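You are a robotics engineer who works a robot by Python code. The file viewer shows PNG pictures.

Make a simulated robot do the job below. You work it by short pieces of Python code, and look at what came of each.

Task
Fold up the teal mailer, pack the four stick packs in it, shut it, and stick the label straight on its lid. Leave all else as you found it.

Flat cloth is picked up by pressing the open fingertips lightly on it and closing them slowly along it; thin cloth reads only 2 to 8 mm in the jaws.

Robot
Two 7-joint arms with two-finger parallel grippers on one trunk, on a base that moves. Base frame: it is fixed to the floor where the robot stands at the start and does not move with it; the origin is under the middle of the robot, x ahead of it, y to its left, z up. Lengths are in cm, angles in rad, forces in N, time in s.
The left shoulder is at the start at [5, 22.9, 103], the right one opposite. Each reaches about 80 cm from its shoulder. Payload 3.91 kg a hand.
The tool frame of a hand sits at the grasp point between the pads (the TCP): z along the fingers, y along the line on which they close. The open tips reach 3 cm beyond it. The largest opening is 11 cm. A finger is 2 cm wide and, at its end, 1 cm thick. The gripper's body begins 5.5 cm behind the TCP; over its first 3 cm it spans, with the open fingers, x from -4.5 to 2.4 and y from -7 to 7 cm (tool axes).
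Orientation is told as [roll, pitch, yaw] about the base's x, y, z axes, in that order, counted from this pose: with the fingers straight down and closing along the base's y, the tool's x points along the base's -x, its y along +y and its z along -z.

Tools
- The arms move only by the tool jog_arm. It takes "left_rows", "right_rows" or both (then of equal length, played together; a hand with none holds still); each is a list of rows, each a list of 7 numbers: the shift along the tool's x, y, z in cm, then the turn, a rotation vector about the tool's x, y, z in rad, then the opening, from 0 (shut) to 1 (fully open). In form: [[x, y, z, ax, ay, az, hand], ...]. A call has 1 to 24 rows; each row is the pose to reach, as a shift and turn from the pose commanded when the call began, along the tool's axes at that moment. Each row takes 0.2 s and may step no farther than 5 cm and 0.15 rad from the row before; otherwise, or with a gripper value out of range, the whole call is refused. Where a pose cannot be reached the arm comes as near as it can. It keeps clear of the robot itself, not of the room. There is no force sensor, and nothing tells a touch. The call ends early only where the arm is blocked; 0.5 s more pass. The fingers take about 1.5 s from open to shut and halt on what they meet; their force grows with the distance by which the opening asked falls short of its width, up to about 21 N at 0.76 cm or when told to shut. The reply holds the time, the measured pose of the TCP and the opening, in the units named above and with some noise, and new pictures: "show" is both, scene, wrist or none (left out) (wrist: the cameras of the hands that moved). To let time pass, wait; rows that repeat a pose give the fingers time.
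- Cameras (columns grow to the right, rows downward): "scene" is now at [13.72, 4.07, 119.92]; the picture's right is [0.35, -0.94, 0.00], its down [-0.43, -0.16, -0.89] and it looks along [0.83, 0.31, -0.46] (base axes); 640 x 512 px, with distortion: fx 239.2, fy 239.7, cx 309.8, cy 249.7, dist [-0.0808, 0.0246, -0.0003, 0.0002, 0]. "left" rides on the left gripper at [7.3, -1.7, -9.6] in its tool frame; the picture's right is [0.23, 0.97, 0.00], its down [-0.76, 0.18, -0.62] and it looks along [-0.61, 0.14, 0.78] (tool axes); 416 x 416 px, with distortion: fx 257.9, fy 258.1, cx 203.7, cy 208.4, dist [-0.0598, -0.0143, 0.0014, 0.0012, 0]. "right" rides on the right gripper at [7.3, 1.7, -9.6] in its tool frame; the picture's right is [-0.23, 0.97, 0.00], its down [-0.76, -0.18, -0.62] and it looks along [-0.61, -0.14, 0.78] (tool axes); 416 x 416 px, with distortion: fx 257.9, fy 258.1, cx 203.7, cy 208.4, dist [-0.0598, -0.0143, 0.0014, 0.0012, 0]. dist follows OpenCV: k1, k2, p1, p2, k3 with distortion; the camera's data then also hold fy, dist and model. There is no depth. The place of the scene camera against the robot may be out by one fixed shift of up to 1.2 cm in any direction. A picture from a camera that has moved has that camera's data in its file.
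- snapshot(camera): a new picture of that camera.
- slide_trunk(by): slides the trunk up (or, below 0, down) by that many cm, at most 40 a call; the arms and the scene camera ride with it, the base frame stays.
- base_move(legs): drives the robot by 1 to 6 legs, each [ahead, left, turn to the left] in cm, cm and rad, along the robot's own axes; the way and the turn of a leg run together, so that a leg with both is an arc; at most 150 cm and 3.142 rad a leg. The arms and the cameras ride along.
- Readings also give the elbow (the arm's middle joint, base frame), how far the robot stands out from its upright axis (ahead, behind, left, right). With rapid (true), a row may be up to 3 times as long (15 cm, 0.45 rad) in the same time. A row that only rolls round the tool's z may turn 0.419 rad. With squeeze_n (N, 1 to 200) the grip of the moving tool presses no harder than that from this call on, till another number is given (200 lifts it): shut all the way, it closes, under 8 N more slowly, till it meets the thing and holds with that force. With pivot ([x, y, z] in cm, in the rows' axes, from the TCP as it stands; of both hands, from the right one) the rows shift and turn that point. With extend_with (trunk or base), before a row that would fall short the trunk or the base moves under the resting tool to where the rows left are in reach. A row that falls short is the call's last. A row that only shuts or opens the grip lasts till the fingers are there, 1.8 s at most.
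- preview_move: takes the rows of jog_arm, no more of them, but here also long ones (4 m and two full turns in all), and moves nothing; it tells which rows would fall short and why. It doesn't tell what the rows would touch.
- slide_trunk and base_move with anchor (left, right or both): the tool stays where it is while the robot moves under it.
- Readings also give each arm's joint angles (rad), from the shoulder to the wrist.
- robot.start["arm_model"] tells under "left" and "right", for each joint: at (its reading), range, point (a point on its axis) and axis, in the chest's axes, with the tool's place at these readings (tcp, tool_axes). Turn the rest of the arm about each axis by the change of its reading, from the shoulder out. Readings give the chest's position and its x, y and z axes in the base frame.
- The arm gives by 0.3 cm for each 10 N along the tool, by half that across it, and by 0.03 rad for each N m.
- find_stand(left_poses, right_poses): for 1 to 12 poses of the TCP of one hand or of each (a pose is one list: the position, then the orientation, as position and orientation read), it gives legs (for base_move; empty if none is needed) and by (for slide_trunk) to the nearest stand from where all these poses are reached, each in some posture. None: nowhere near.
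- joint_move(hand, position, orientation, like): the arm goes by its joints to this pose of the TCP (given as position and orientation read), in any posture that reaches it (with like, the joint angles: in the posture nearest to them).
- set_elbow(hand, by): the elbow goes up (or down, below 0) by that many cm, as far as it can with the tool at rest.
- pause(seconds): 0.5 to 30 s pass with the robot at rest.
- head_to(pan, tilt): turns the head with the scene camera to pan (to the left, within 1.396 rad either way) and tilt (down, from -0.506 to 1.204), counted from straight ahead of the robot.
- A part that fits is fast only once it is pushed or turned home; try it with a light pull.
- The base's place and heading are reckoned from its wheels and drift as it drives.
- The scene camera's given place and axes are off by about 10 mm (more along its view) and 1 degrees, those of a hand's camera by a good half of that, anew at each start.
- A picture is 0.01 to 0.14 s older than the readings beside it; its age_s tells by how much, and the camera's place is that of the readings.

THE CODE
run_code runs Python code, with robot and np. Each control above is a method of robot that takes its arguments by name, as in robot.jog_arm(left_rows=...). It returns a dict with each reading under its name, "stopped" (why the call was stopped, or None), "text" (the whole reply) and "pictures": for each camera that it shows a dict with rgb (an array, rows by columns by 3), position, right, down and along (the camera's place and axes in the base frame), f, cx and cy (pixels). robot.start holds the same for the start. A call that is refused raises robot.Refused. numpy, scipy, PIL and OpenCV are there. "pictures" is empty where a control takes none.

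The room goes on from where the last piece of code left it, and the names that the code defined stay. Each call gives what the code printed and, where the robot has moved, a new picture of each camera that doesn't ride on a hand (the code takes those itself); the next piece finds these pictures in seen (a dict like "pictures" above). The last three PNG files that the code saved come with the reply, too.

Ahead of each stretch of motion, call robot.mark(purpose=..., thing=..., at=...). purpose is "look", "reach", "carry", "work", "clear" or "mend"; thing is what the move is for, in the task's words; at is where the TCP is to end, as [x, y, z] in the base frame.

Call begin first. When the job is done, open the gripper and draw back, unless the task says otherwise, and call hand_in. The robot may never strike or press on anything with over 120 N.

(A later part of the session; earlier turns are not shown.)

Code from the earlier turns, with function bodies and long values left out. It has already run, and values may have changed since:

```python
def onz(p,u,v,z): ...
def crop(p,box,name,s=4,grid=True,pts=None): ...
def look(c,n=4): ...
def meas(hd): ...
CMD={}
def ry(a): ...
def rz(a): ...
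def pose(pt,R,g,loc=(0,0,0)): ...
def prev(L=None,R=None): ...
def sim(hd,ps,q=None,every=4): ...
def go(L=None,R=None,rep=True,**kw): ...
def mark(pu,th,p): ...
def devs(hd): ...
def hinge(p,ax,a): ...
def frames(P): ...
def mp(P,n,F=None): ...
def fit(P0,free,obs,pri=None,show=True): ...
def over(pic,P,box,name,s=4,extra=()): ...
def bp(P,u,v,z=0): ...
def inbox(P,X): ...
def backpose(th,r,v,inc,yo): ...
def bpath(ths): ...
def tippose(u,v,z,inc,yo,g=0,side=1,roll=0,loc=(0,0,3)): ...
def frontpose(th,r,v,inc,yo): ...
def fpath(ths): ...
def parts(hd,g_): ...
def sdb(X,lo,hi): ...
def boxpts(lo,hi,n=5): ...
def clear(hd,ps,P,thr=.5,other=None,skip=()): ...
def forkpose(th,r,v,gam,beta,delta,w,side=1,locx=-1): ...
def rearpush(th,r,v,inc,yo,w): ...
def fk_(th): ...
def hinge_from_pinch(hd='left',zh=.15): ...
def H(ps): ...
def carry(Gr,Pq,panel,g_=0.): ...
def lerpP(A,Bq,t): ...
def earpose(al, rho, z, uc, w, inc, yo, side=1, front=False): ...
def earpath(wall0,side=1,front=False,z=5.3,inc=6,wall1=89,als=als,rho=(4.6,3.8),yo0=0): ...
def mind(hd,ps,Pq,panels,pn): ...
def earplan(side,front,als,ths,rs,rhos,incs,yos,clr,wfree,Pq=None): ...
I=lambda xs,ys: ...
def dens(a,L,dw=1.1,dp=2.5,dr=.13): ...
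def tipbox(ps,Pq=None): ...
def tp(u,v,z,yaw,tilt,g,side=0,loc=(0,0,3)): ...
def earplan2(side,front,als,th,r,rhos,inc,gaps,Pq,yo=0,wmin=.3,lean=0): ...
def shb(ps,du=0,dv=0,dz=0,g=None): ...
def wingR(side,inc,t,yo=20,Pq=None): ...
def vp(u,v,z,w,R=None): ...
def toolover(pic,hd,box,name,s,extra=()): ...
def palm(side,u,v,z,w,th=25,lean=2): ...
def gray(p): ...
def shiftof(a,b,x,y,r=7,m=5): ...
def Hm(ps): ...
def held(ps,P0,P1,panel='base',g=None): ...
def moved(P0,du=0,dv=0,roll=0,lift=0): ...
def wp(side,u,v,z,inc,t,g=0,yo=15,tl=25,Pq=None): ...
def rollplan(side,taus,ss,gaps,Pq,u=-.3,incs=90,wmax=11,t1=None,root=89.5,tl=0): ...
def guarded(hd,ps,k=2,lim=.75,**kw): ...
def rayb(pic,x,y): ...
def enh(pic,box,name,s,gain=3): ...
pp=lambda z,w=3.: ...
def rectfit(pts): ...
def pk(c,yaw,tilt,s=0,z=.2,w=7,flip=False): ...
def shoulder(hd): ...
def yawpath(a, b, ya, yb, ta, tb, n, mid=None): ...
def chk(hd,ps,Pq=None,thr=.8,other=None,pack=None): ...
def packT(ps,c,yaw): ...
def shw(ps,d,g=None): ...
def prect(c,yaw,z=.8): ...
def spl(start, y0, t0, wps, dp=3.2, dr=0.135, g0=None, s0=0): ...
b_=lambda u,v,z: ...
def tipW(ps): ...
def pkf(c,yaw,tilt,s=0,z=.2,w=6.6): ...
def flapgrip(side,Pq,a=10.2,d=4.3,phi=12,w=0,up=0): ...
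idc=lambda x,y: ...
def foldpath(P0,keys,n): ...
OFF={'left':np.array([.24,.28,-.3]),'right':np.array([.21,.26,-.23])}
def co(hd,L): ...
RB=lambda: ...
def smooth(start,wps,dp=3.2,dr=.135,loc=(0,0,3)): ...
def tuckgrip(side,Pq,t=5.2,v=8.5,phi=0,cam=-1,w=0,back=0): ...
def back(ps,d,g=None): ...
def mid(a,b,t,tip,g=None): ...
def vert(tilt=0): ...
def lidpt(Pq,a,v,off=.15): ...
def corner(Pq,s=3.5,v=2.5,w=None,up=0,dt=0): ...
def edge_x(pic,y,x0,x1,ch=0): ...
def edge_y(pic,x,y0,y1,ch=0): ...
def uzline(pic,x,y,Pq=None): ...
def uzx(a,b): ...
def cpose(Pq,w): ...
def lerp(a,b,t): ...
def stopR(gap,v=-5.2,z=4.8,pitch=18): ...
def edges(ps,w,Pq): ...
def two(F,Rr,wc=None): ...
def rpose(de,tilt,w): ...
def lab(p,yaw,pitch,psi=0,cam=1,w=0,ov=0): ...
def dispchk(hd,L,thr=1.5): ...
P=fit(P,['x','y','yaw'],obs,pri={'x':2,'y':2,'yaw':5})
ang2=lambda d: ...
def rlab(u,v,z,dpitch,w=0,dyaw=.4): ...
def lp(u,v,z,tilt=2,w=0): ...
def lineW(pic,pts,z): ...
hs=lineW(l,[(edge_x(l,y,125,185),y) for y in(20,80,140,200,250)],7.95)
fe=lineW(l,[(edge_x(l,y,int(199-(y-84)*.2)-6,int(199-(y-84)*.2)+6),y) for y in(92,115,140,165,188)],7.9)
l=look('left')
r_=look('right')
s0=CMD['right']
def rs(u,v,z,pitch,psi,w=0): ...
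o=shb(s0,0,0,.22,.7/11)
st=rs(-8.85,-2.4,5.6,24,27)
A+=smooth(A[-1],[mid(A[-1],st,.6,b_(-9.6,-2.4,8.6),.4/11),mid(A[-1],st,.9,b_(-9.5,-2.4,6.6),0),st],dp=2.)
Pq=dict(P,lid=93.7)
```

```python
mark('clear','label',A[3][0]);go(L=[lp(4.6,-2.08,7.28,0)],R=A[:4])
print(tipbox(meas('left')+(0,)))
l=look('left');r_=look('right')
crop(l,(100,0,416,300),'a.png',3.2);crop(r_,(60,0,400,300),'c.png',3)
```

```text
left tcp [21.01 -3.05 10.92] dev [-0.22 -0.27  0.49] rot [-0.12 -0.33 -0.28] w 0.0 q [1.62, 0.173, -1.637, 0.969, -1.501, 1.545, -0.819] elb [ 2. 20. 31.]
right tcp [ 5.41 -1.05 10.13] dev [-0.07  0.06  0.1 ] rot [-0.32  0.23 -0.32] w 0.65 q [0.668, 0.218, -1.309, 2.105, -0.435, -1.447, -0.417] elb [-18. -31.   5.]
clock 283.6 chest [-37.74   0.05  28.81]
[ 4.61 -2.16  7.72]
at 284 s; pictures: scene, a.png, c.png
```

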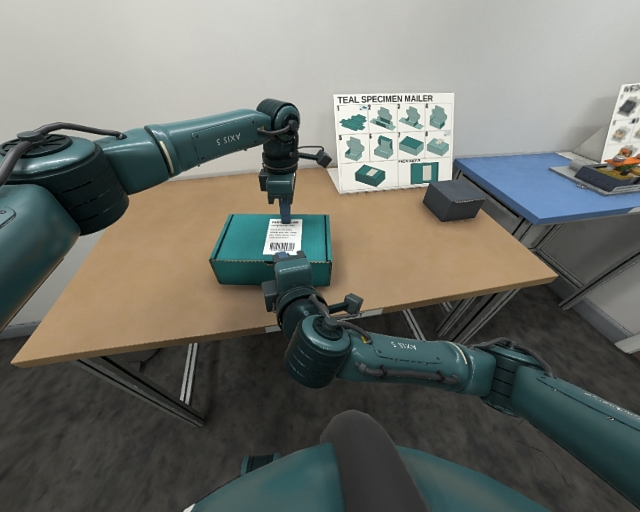

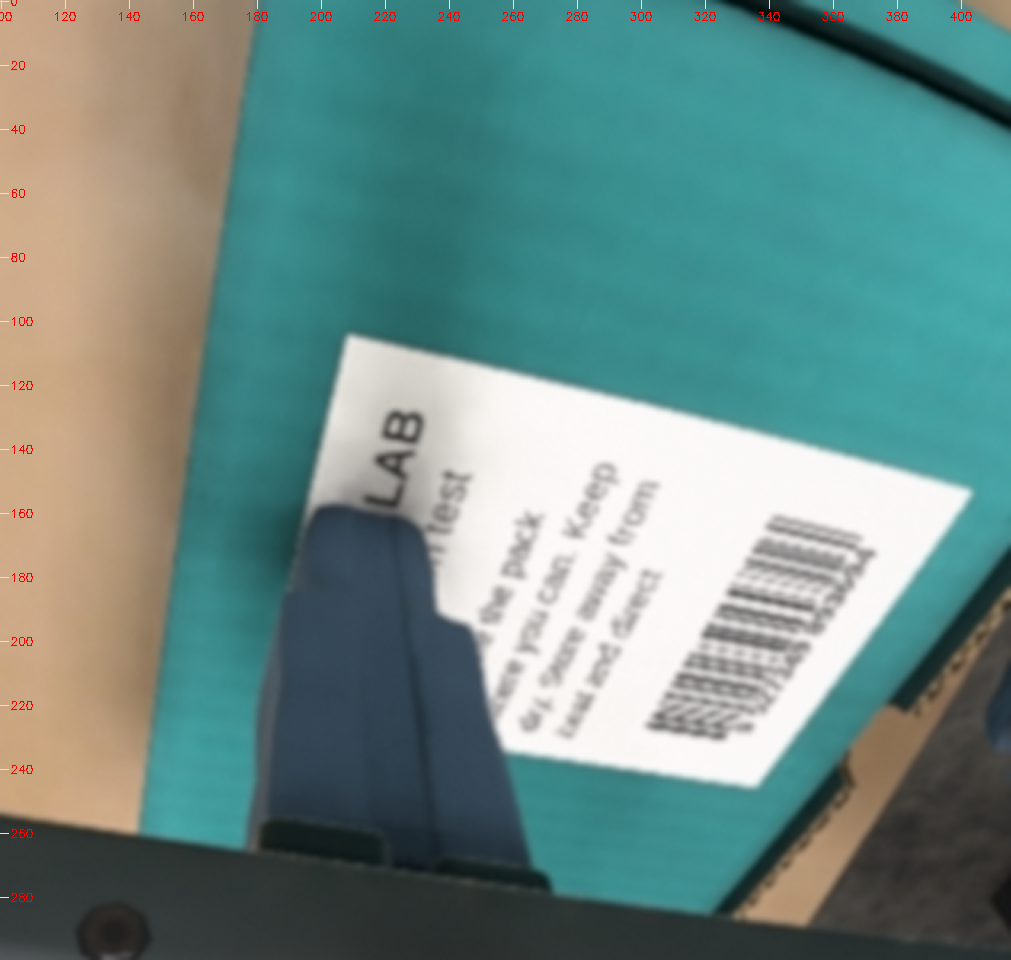

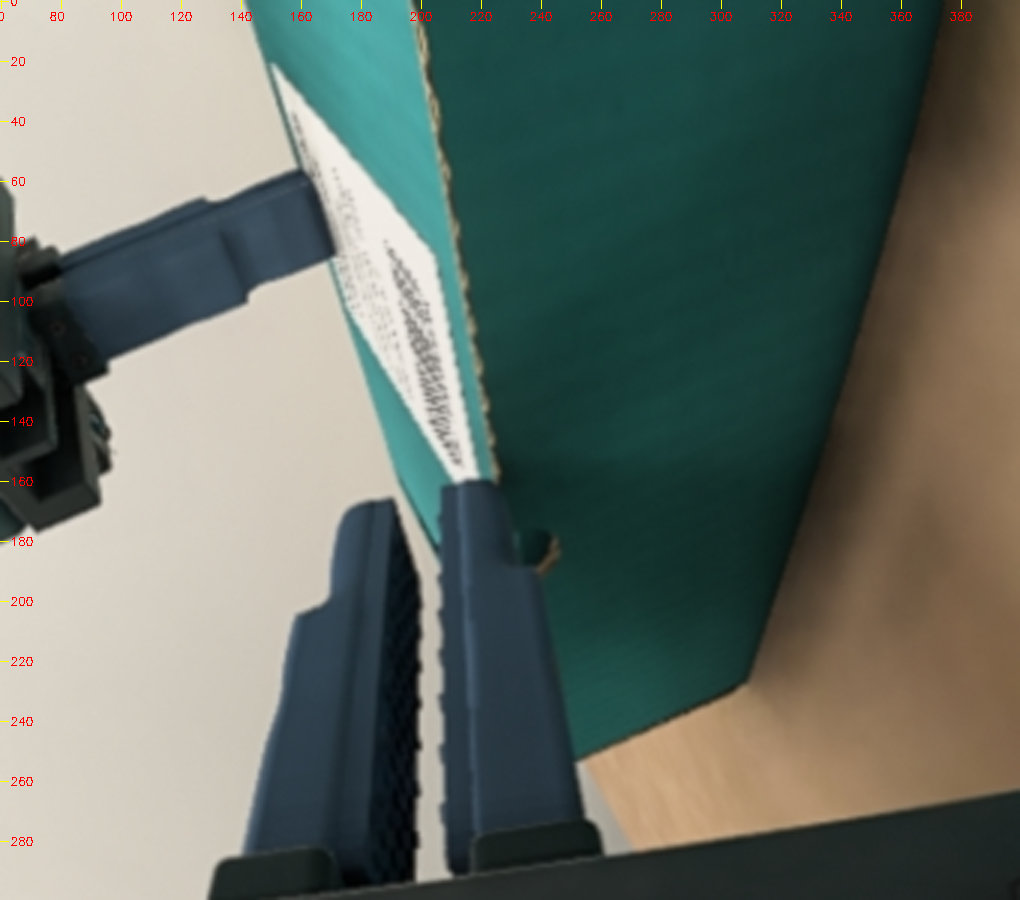

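```python
zs=lambda u:7.72+(u-4.6)*.048
mark('reach','front wall of the mailer',st[0]);go(R=A[4:],rep=False)
mark('work','label',lp(-4.6,-2.08,7,0)[0])
go(L=[lp(u,-2.08,zs(u)-.32,0) for u in(3.3,1.6)])
print(tipbox(meas('left')+(0,)))
l=look('left');sc=look('scene',6)
crop(l,(60,0,416,300),'a.png',3);crop(sc,(200,170,380,310),'b.png',6)
hs=lineW(l,[(edge_x(l,y,90,150),y) for y in(60,140,220)],7.95);print(hs.round(2))
```

```text
left tcp [18.18 -2.28 10.93] dev [-0.11 -0.08  0.52] rot [-0.17 -0.55 -0.39] w 0.0 q [1.627, 0.264, -1.639, 1.182, -1.51, 1.536, -0.695] elb [ 2. 23. 30.]
right tcp [ 5.14 -1.49  7.01] dev [-0.14  0.01  0.16] rot [-0.27  0.33 -0.12] w 0.0 q [0.703, 0.316, -1.304, 2.121, -0.19, -1.328, -0.508] elb [-18. -34.   6.]
clock 285.3 chest [-37.71   0.05  28.79]
[ 1.7  -1.94  7.73]
[[ 7.18 -6.69  7.75]
 [ 5.29 -3.33  7.75]
 [ 7.31  2.64  7.75]]
at 285 s; pictures: scene, a.png, b.png
```

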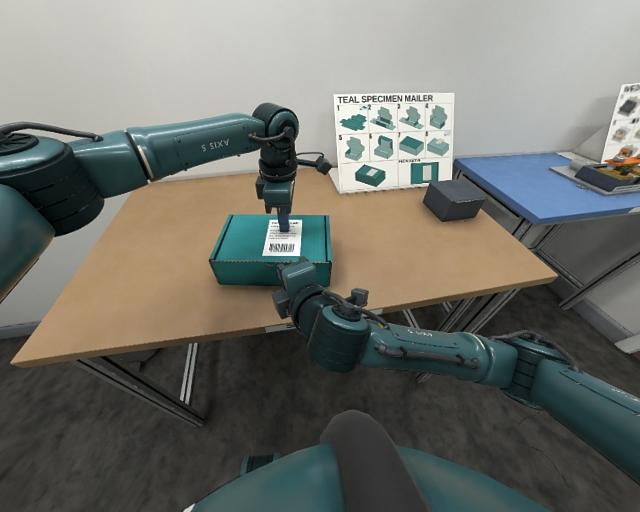

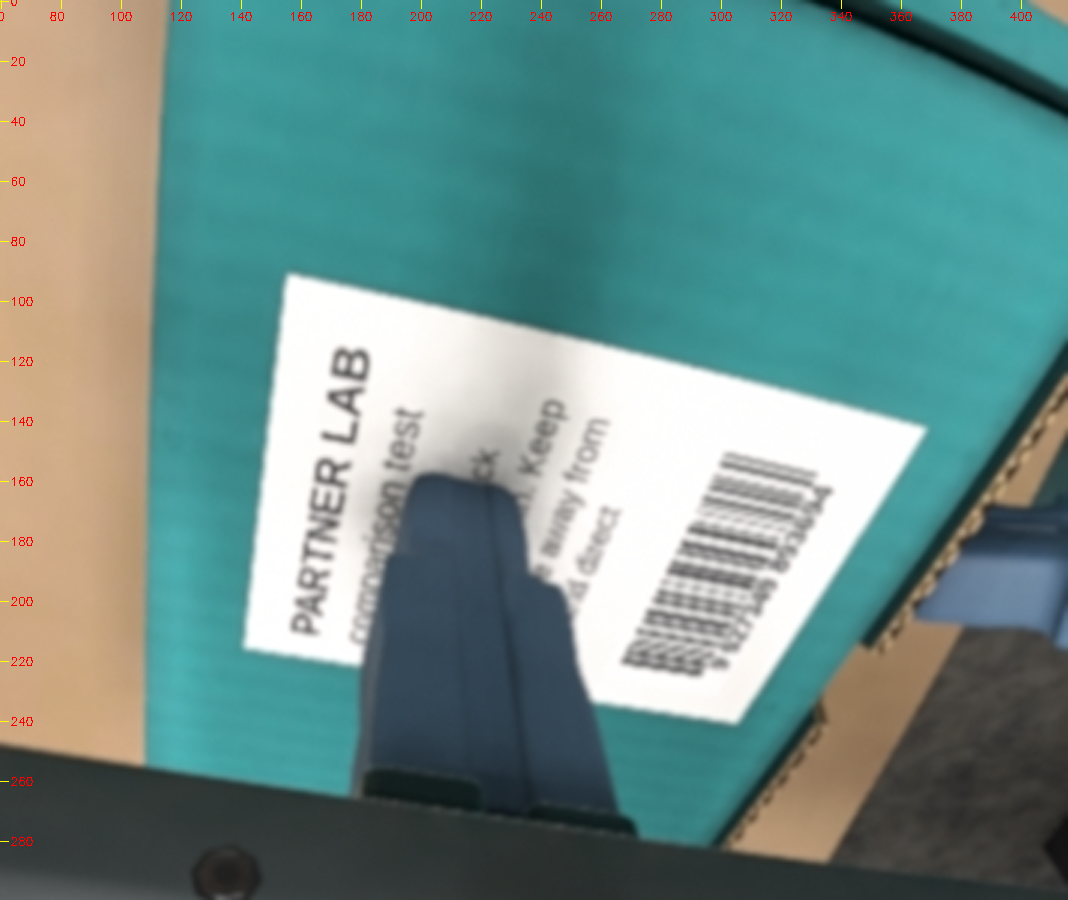

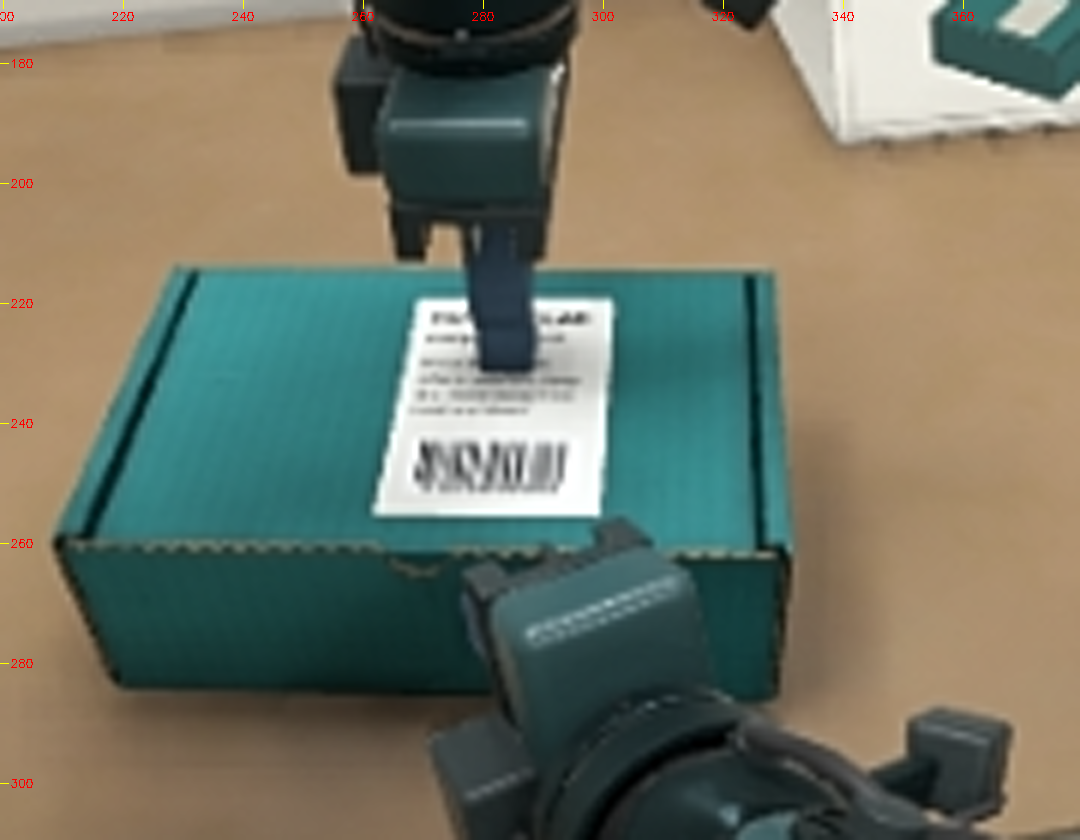

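```python
P=moved(P,du=-.55);PF=dict(P)
zs=lambda u:7.72+(u-4.6)*.035
go(L=[lp(u,-2.05,zs(u)-.3,0) for u in(.7,-.8,-2.3,-3.6,-4.7)])
print(tipbox(meas('left')+(0,)))
l=look('left');sc=look('scene',6)
crop(l,(0,0,416,300),'a.png',2.5);crop(sc,(200,170,380,310),'b.png',6)
```

```text
left tcp [11.34 -1.02 10.5 ] dev [-0.23 -0.17  0.25] rot [-0.1  -0.8  -0.22] w 0.0 q [1.635, 0.403, -1.639, 1.557, -1.524, 1.524, -0.457] elb [ 2. 28. 31.]
right tcp [ 5.19 -1.43  7.08] dev [-0.09  0.06  0.23] rot [-0.33  0.32 -0.18] w 0.0 q [0.703, 0.318, -1.304, 2.119, -0.192, -1.328, -0.508] elb [-18. -34.   6.]
clock 286.7 chest [-37.71   0.04  28.8 ]
[-4.69 -2.02  7.3 ]
at 287 s; pictures: scene, a.png, b.png
```

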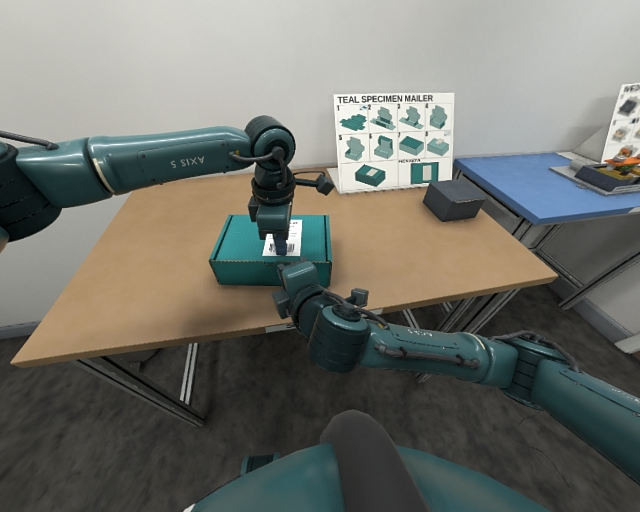

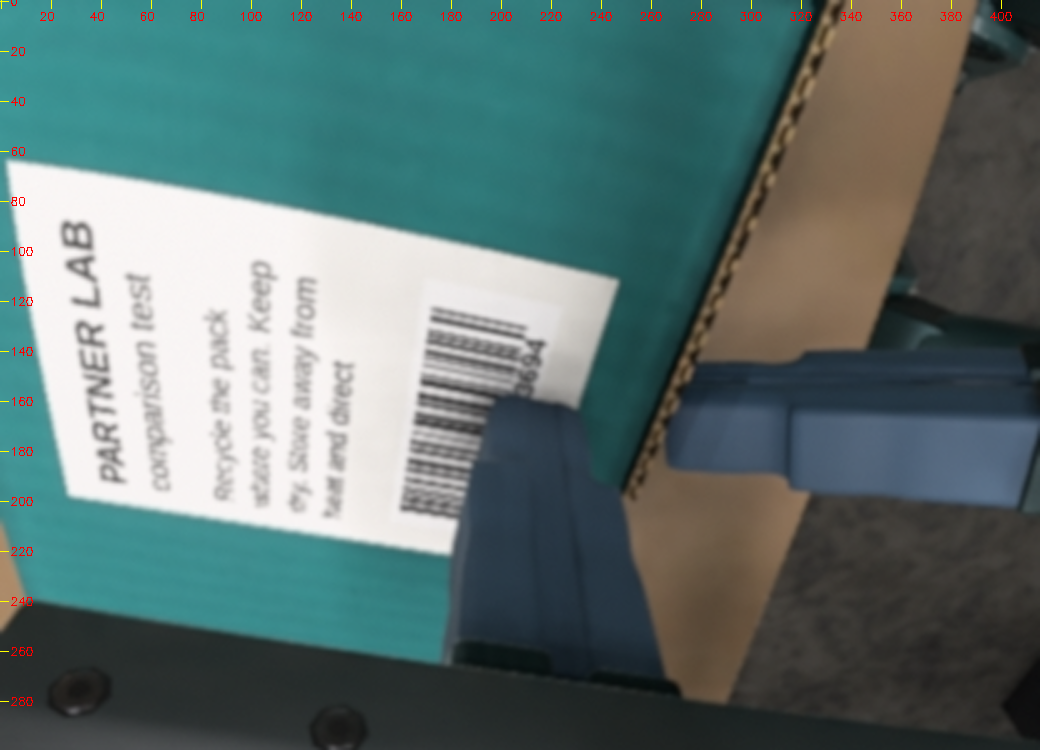

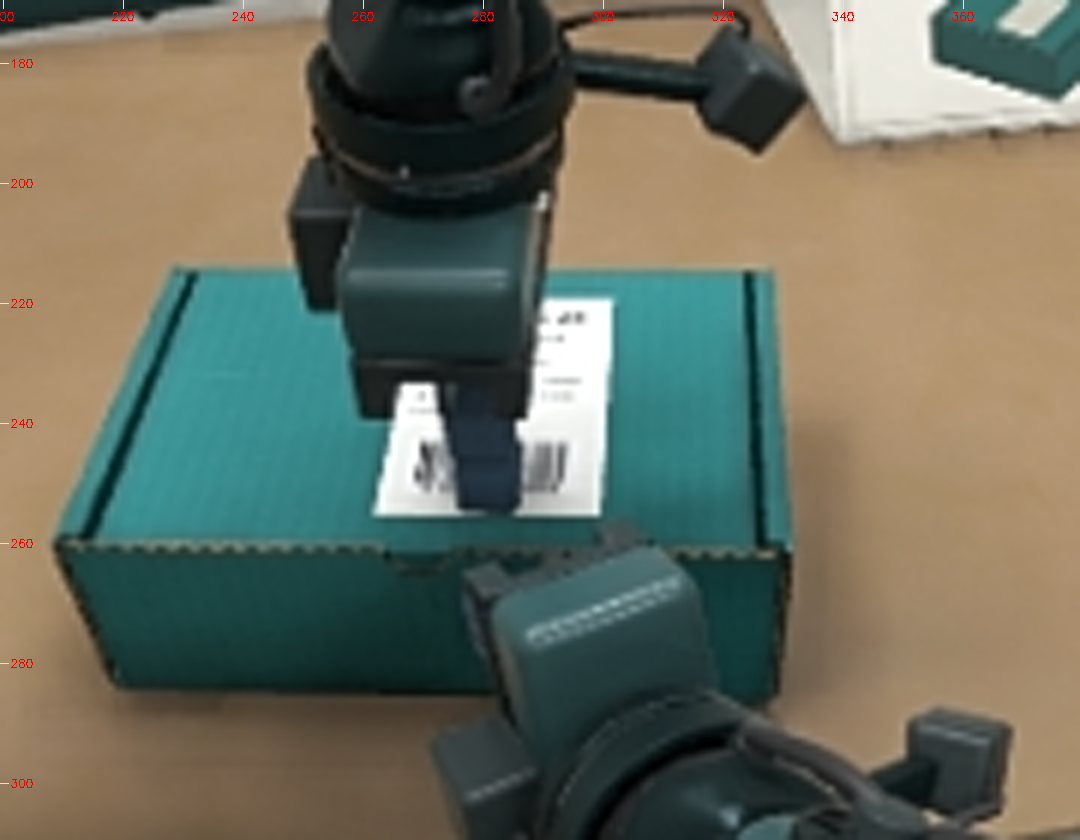

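```python
zs=lambda u:7.72+(u-4.6)*.045
def stroke(v0,v):
    return [lp(-4.2,v0+(v-v0)*.1,8.5,0),lp(-1.2,v0+(v-v0)*.45,9.3,0),lp(2.6,v0+(v-v0)*.85,9.3,0),lp(4.6,v,8.5,0),lp(4.65,v,zs(4.6)-.38,0),lp(4.5,v,zs(4.6)-.38,0)]+[lp(u,v,zs(u)-.4,0) for u in(3.1,1.5,-.1,-1.7,-3.3,-4.6,-4.7)]
L=[lp(-4.7,-2.05,zs(-4.7)-.45,0)]
go(L=L);print(tipbox(meas('left')+(0,)))
S1=stroke(-2.05,-4.65);S2=stroke(-4.65,.55)
print([clear('left',shw(a,-OFF['left']),dict(P,lid=93.7),.5,other=CMD['right'],skip=('lid',)) for a in S1+S2 if clear('left',shw(a,-OFF['left']),dict(P,lid=93.7),.5,other=CMD['right'],skip=('lid',))])
sim('left',S1,every=5)
mark('work','label',S1[-1][0]);go(L=S1);print(tipbox(meas('left')+(0,)))
l=look('left');sc=look('scene',6)
crop(l,(0,0,416,300),'a.png',2.5);crop(sc,(200,170,380,310),'b.png',6)
```

```text
left tcp [11.31 -1.02 10.49] dev [-0.26 -0.16  0.49] rot [-0.19 -0.66 -0.16] w 0.0 q [1.634, 0.403, -1.637, 1.553, -1.52, 1.524, -0.461] elb [ 1. 27. 31.]
right tcp [ 5.19 -1.43  7.09] dev [-0.09  0.06  0.24] rot [-0.33  0.32 -0.18] w 0.0 q [0.703, 0.318, -1.304, 2.117, -0.192, -1.326, -0.508] elb [-18. -34.   6.]
clock 287.1 chest [-37.76   0.05  28.8 ]
[-4.73 -2.03  7.29]
['body/other.body 1.4', 'body/other.body 1.3']
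0 err 0.000 [ 1.65  0.39 -1.63  1.51 -1.49  1.55 -0.49] elb [ 1. 27. 31.] wr [12. -1. 31.]
5 err 0.000 [ 1.61  0.12 -1.63  0.94 -1.5   1.55 -0.79] elb [ 2. 19. 30.] wr [20. -5. 29.]
10 err 0.000 [ 1.62  0.31 -1.64  1.42 -1.51  1.53 -0.49] elb [ 2. 24. 30.] wr [12. -4. 29.]
12 err 0.000 [ 1.63  0.33 -1.64  1.49 -1.51  1.52 -0.45] elb [ 2. 25. 30.] wr [11. -3. 29.]
left tcp [11.11 -3.58 10.57] dev [ 0.04 -0.17  0.52] rot [-0.22 -1.12 -0.28] w 0.0 q [1.644, 0.326, -1.653, 1.504, -1.515, 1.51, -0.435] elb [ 2. 25. 31.]
right tcp [ 5.01 -1.49  7.06] dev [-0.28  0.01  0.21] rot [-0.26  0.28 -0.06] w 0.0 q [0.702, 0.318, -1.306, 2.122, -0.194, -1.328, -0.508] elb [-18. -34.   6.]
clock 290.2 chest [-37.75   0.04  28.81]
[-4.41 -4.58  7.37]
at 290 s; pictures: scene, a.png, b.png
```

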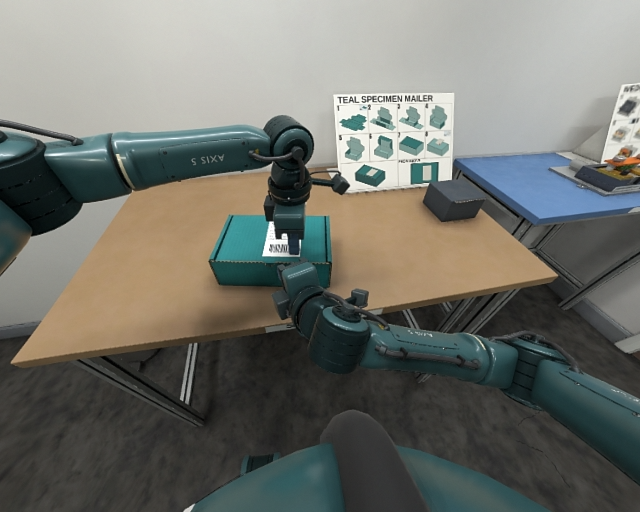

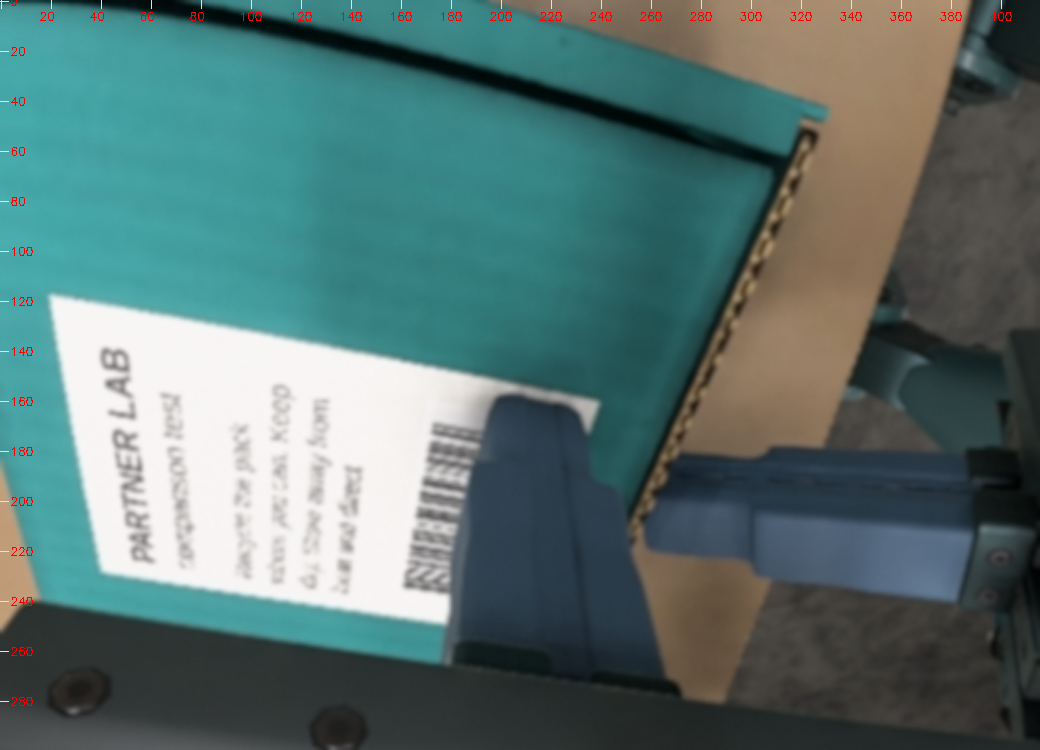

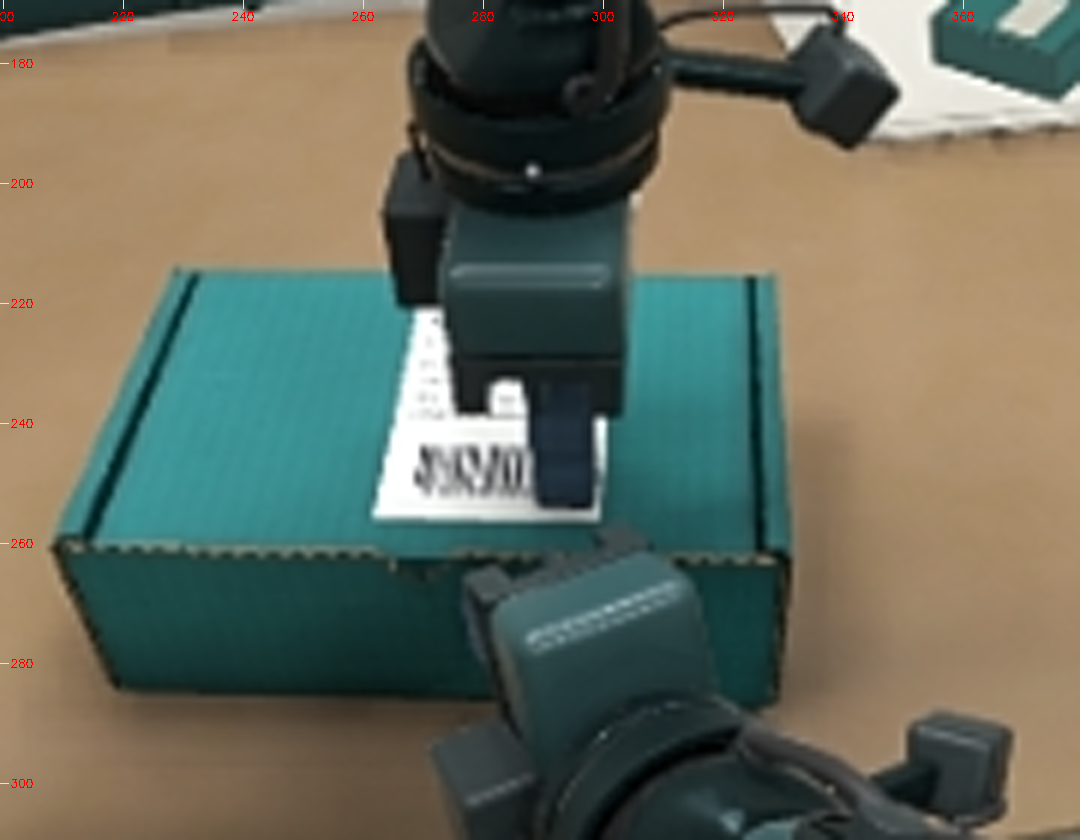

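```python
S2=stroke(-4.65,.5);S2[-1]=lp(-5.0,.5,zs(-5)-.4,0);S2[-2]=lp(-4.8,.5,zs(-4.8)-.4,0)
mark('work','label',S2[-1][0]);ok=go(L=S2);print(tipbox(meas('left')+(0,)))
l=look('left');crop(l,(0,0,416,300),'a.png',2.5)
sL=CMD['left'];sR=CMD['right']
eL=pose(b_(-6,24,21),vert(5),1,(0,0,3));eR=rs(-11,-26,17,28,20,11)
L=smooth(sL,[shw(sL,(0,0,2.5)),mid(sL,eL,.4,b_(-4.5,8,16),4/11),eL],dp=3.)
R=smooth(sR,[shb(sR,-1.5,-.6,.3),mid(sR,eR,.4,b_(-12,-11,10),3/11),eR],dp=3.)
print(len(L),len(R));chk('left',L[1:],P,1,other=R[1:]);chk('right',R[1:],P,1,other=L[1:]);sim('left',L);sim('right',R)
```

```text
left tcp [11.88  1.54 10.54] dev [ 0.11 -0.16  0.5 ] rot [-0.04 -0.81 -0.28] w 0.0 q [1.637, 0.476, -1.642, 1.593, -1.525, 1.524, -0.496] elb [ 1. 30. 31.]
right tcp [ 5.   -1.53  7.06] dev [-0.28 -0.04  0.21] rot [-0.3   0.21 -0.12] w 0.0 q [0.702, 0.319, -1.306, 2.122, -0.194, -1.328, -0.506] elb [-18. -34.   6.]
clock 293.3 chest [-37.74   0.03  28.82]
[-4.66  0.6   7.34]
10 10
0 err 0.000 [ 1.68  0.48 -1.62  1.58 -1.48  1.57 -0.5 ] elb [ 1. 30. 32.] wr [12.  2. 32.]
4 err 0.000 [ 1.8   0.71 -1.57  1.64 -1.42  1.68 -0.67] elb [-2. 36. 34.] wr [13. 11. 39.]
8 err 0.000 [ 1.88  0.96 -1.56  1.64 -1.42  1.76 -0.91] elb [-7. 43. 35.] wr [13. 22. 43.]
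9 err 0.000 [ 1.89  1.02 -1.56  1.63 -1.43  1.77 -0.98] elb [-8. 44. 34.] wr [13. 25. 43.]
0 err 0.000 [ 0.68  0.35 -1.32  2.21 -0.22 -1.38 -0.5 ] elb [-19. -35.   6.] wr [-14.  -7.  15.]
4 err 0.044 [ 0.7   0.62 -1.16  2.49 -0.02 -1.5  -0.53] elb [-22. -42.   9.] wr [-16. -15.  20.]
5 err 0.121 [ 0.71  0.71 -1.1   2.49  0.07 -1.5  -0.52] elb [-23. -45.  11.] wr [-15. -17.  21.]
6 err 0.187 [ 0.73  0.82 -1.03  2.49  0.17 -1.46 -0.5 ] elb [-24. -47.  13.] wr [-14. -20.  22.]
7 err 0.234 [ 0.74  0.95 -0.96  2.49  0.28 -1.4  -0.48] elb [-27. -50.  15.] wr [-14. -23.  23.]
8 err 0.257 [ 0.76  1.1  -0.89  2.49  0.39 -1.32 -0.46] elb [-29. -52.  18.] wr [-14. -27.  25.]
9 err 0.281 [ 0.79  1.24 -0.84  2.49  0.51 -1.2  -0.46] elb [-32. -53.  22.] wr [-14. -30.  26.]
at 293 s; pictures: scene, a.png
```

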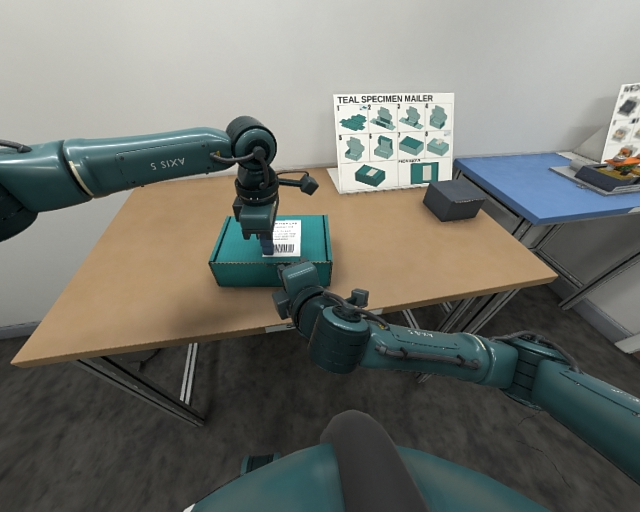

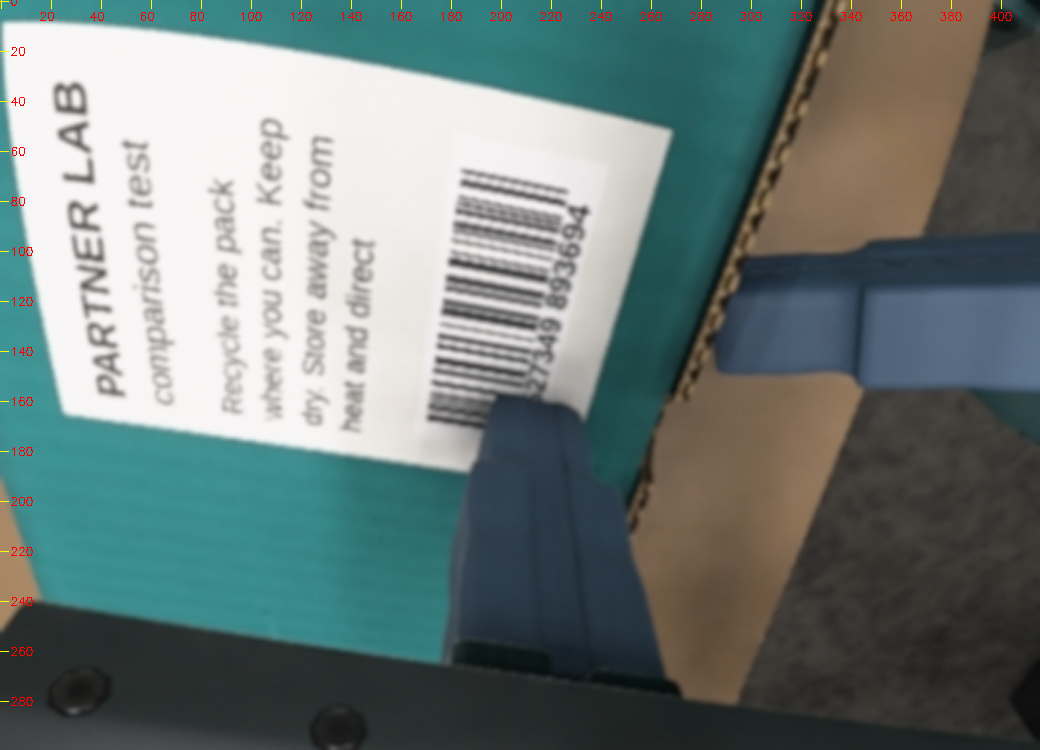

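```python
eR=rs(-9,-28,15,24,58,11)
R=smooth(sR,[rs(-10.2,-3.2,6.0,24,31,0),rs(-11,-12,9.5,24,46,2.5),eR],dp=3.)
print(len(L),len(R));n=chk('left',L[1:],P,1,other=R[1:])+chk('right',R[1:],P,1,other=L[1:]);dispchk('right',R);sim('right',R);prev(L=L,R=R)
if n==0:
    mark('clear','mailer',eL[0]);go(L=L,R=R,squeeze_n=200)
    l=look('left');sc=look('scene',8);r_=look('right')
    crop(sc,(195,195,350,305),'a.png',7);crop(r_,(0,0,416,416),'b.png',2.4);crop(sc,(320,80,520,240),'c.png',5)
```

```text
10 10
0 err 0.000 [ 0.7   0.43 -1.31  2.23 -0.13 -1.25 -0.54] elb [-19. -37.   7.] wr [-13.  -9.  15.]
4 err 0.000 [ 0.87  1.03 -1.23  2.41  0.39 -0.69 -0.73] elb [-27. -51.  18.] wr [-13. -24.  19.]
8 err 0.000 [ 1.27  1.46 -1.48  2.28  1.8  -0.31 -1.99] elb [-36. -54.  27.] wr [-12. -37.  23.]
9 err 0.000 [ 1.25  1.51 -1.42  2.22  2.13 -0.39 -2.32] elb [-38. -54.  28.] wr [-11. -40.  24.]
every row is in reach
left tcp [14.65 24.63 24.23] dev [-0.2  -0.18  0.24] rot [ 0.33 -0.11 -0.56] w 10.98 q [1.894, 1.019, -1.555, 1.639, -1.433, 1.778, -0.979] elb [-8. 44. 35.]
right tcp [  0.3  -27.93  16.6 ] dev [-0.13 -0.2   0.35] rot [-0.53  0.1  -0.07] w 11.01 q [1.222, 1.518, -1.379, 2.227, 2.11, -0.401, -2.295] elb [-38. -54.  28.]
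clock 295.7 chest [-37.66   0.11  28.8 ]
at 296 s; pictures: scene, a.png, b.png, c.png
```

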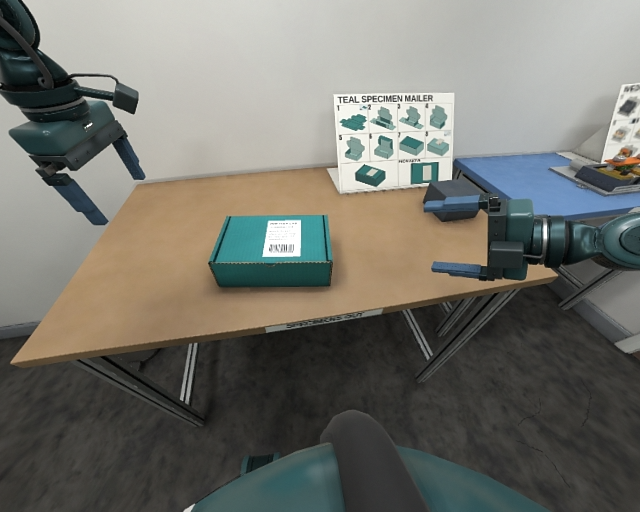

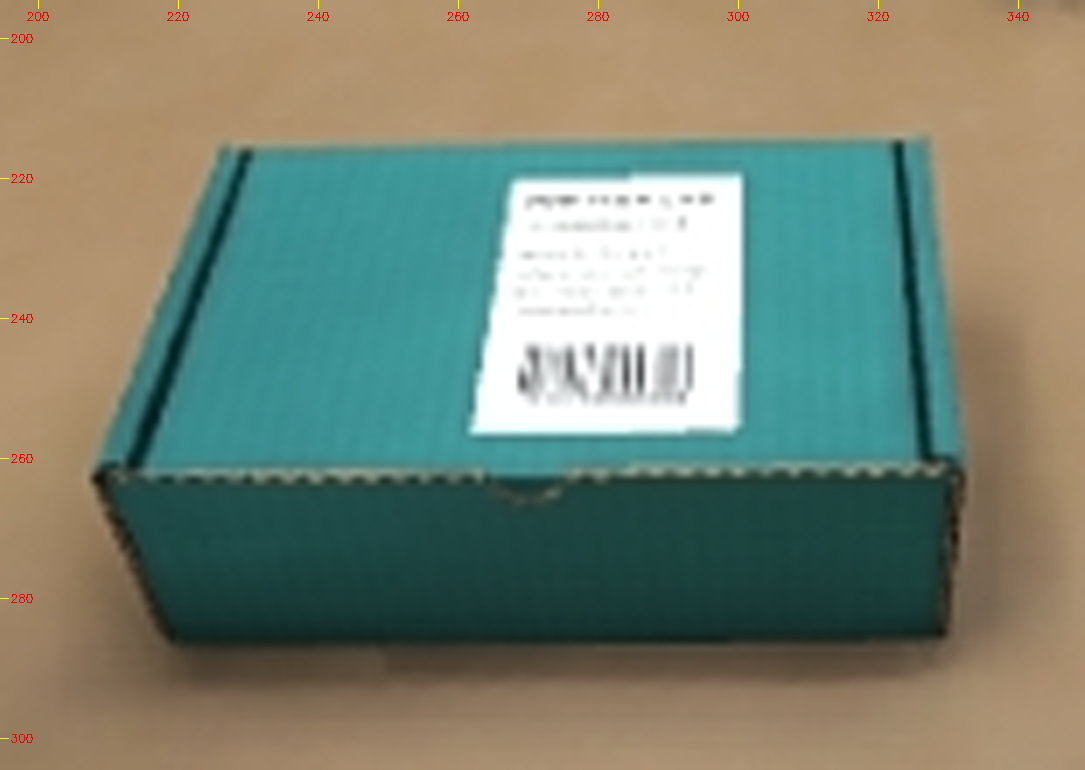

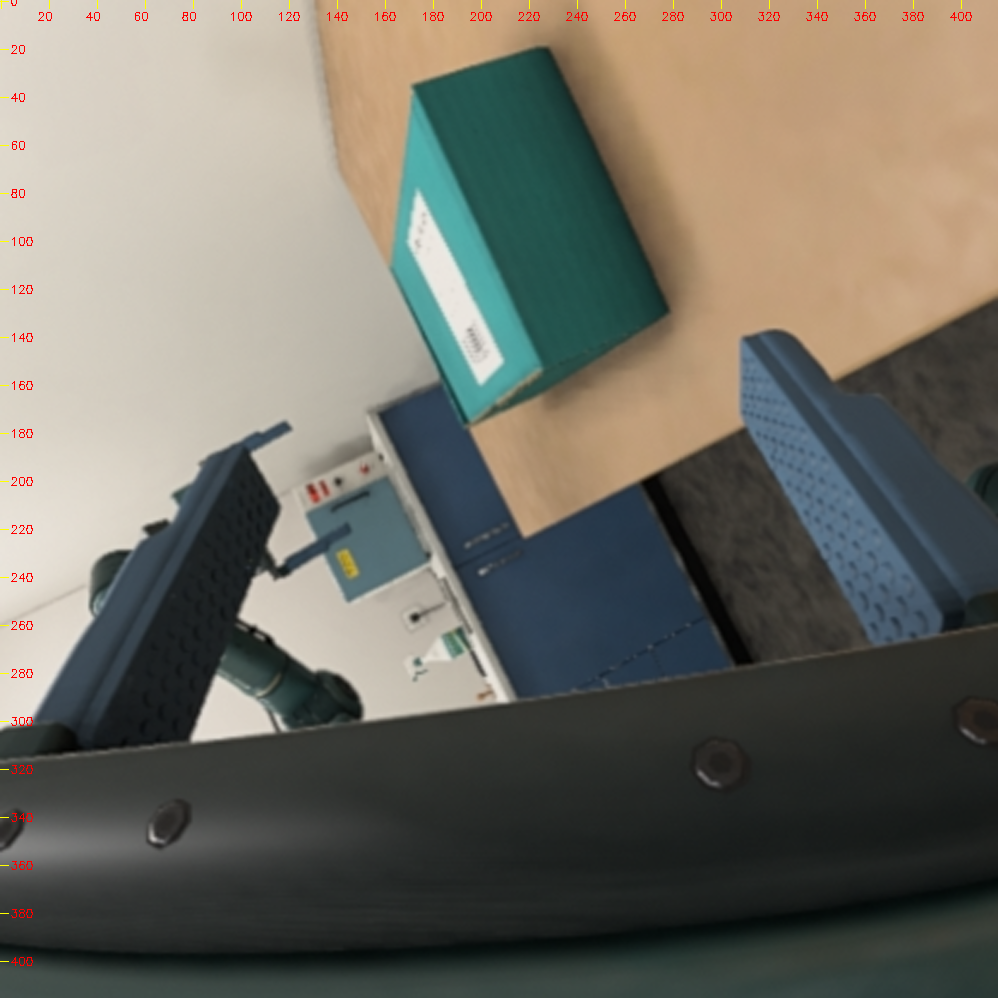

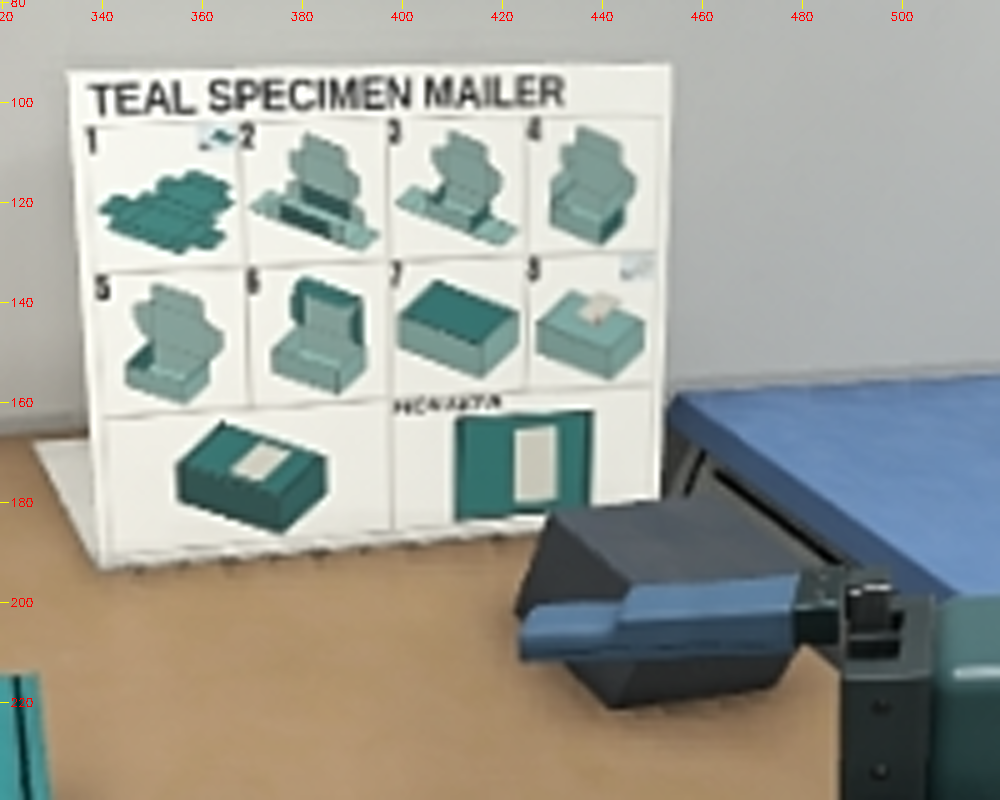

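```python
sc0=sc;robot.pause(seconds=6);sc=look('scene',8)
d=np.abs(sc['rgb'].astype(float)-sc0['rgb'].astype(float))[205:292,200:340];print('diff mean/max',d.mean().round(2),d.max())
P=fit(P,['x','y','yaw'],[(sc,idc,{'fwL':(210,262.3),'fwR':(330.5,261),'cfL':(219,286),'cfR':(329.5,285.3),'bwL':(227.5,215.8),'bwR':(325.5,214.2)})],pri={'x':2,'y':2,'yaw':5})
Cq=np.array([inbox(P,onz(sc,x,y,z)) for x,y,z in((267.7,220,7.95),(300.6,219.3,7.95),(300.2,255.8,7.45),(261.8,256.5,7.45))]);print(Cq.round(2),rectfit(Cq))
crop(sc,(195,195,350,305),'a.png',7)
```

```text
diff mean/max 1.1 50.0
{'x': '16.56±0.14', 'y': '0.13±0.10', 'yaw': '-9.37±0.53'}
res [-0.4  0.7  0.1  0.6  0.4  0.3 -0.4 -0.2  0.6 -1.4 -0.1 -1.2]
[[ 5.37  1.82  7.75]
 [ 5.46 -5.85  7.75]
 [-5.92 -5.88  7.25]
 [-5.99  1.82  7.25]] (array([-0.27, -2.02,  7.5 ]), np.float64(0.1), np.float64(11.38), np.float64(7.69))
at 302 s; pictures: scene, a.png
```

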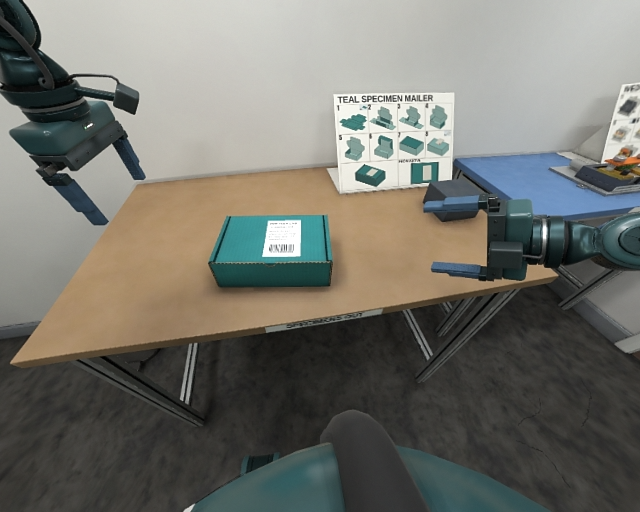

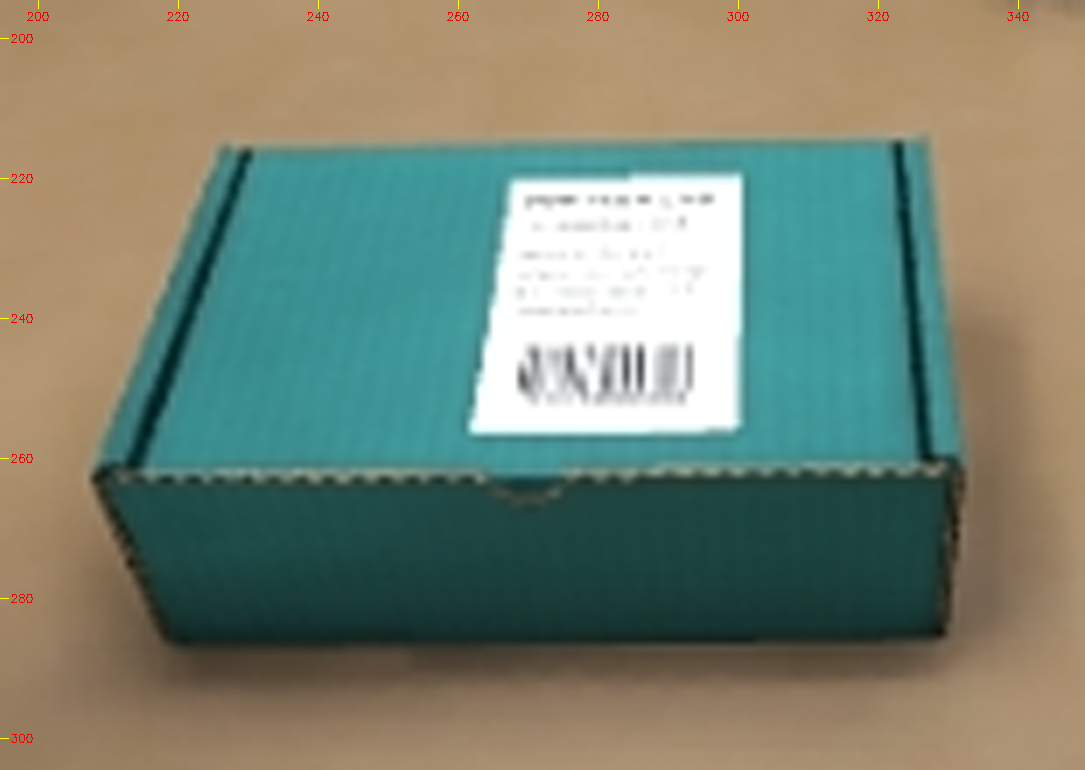

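Request:
hand_in()

```text
Handed in.
```

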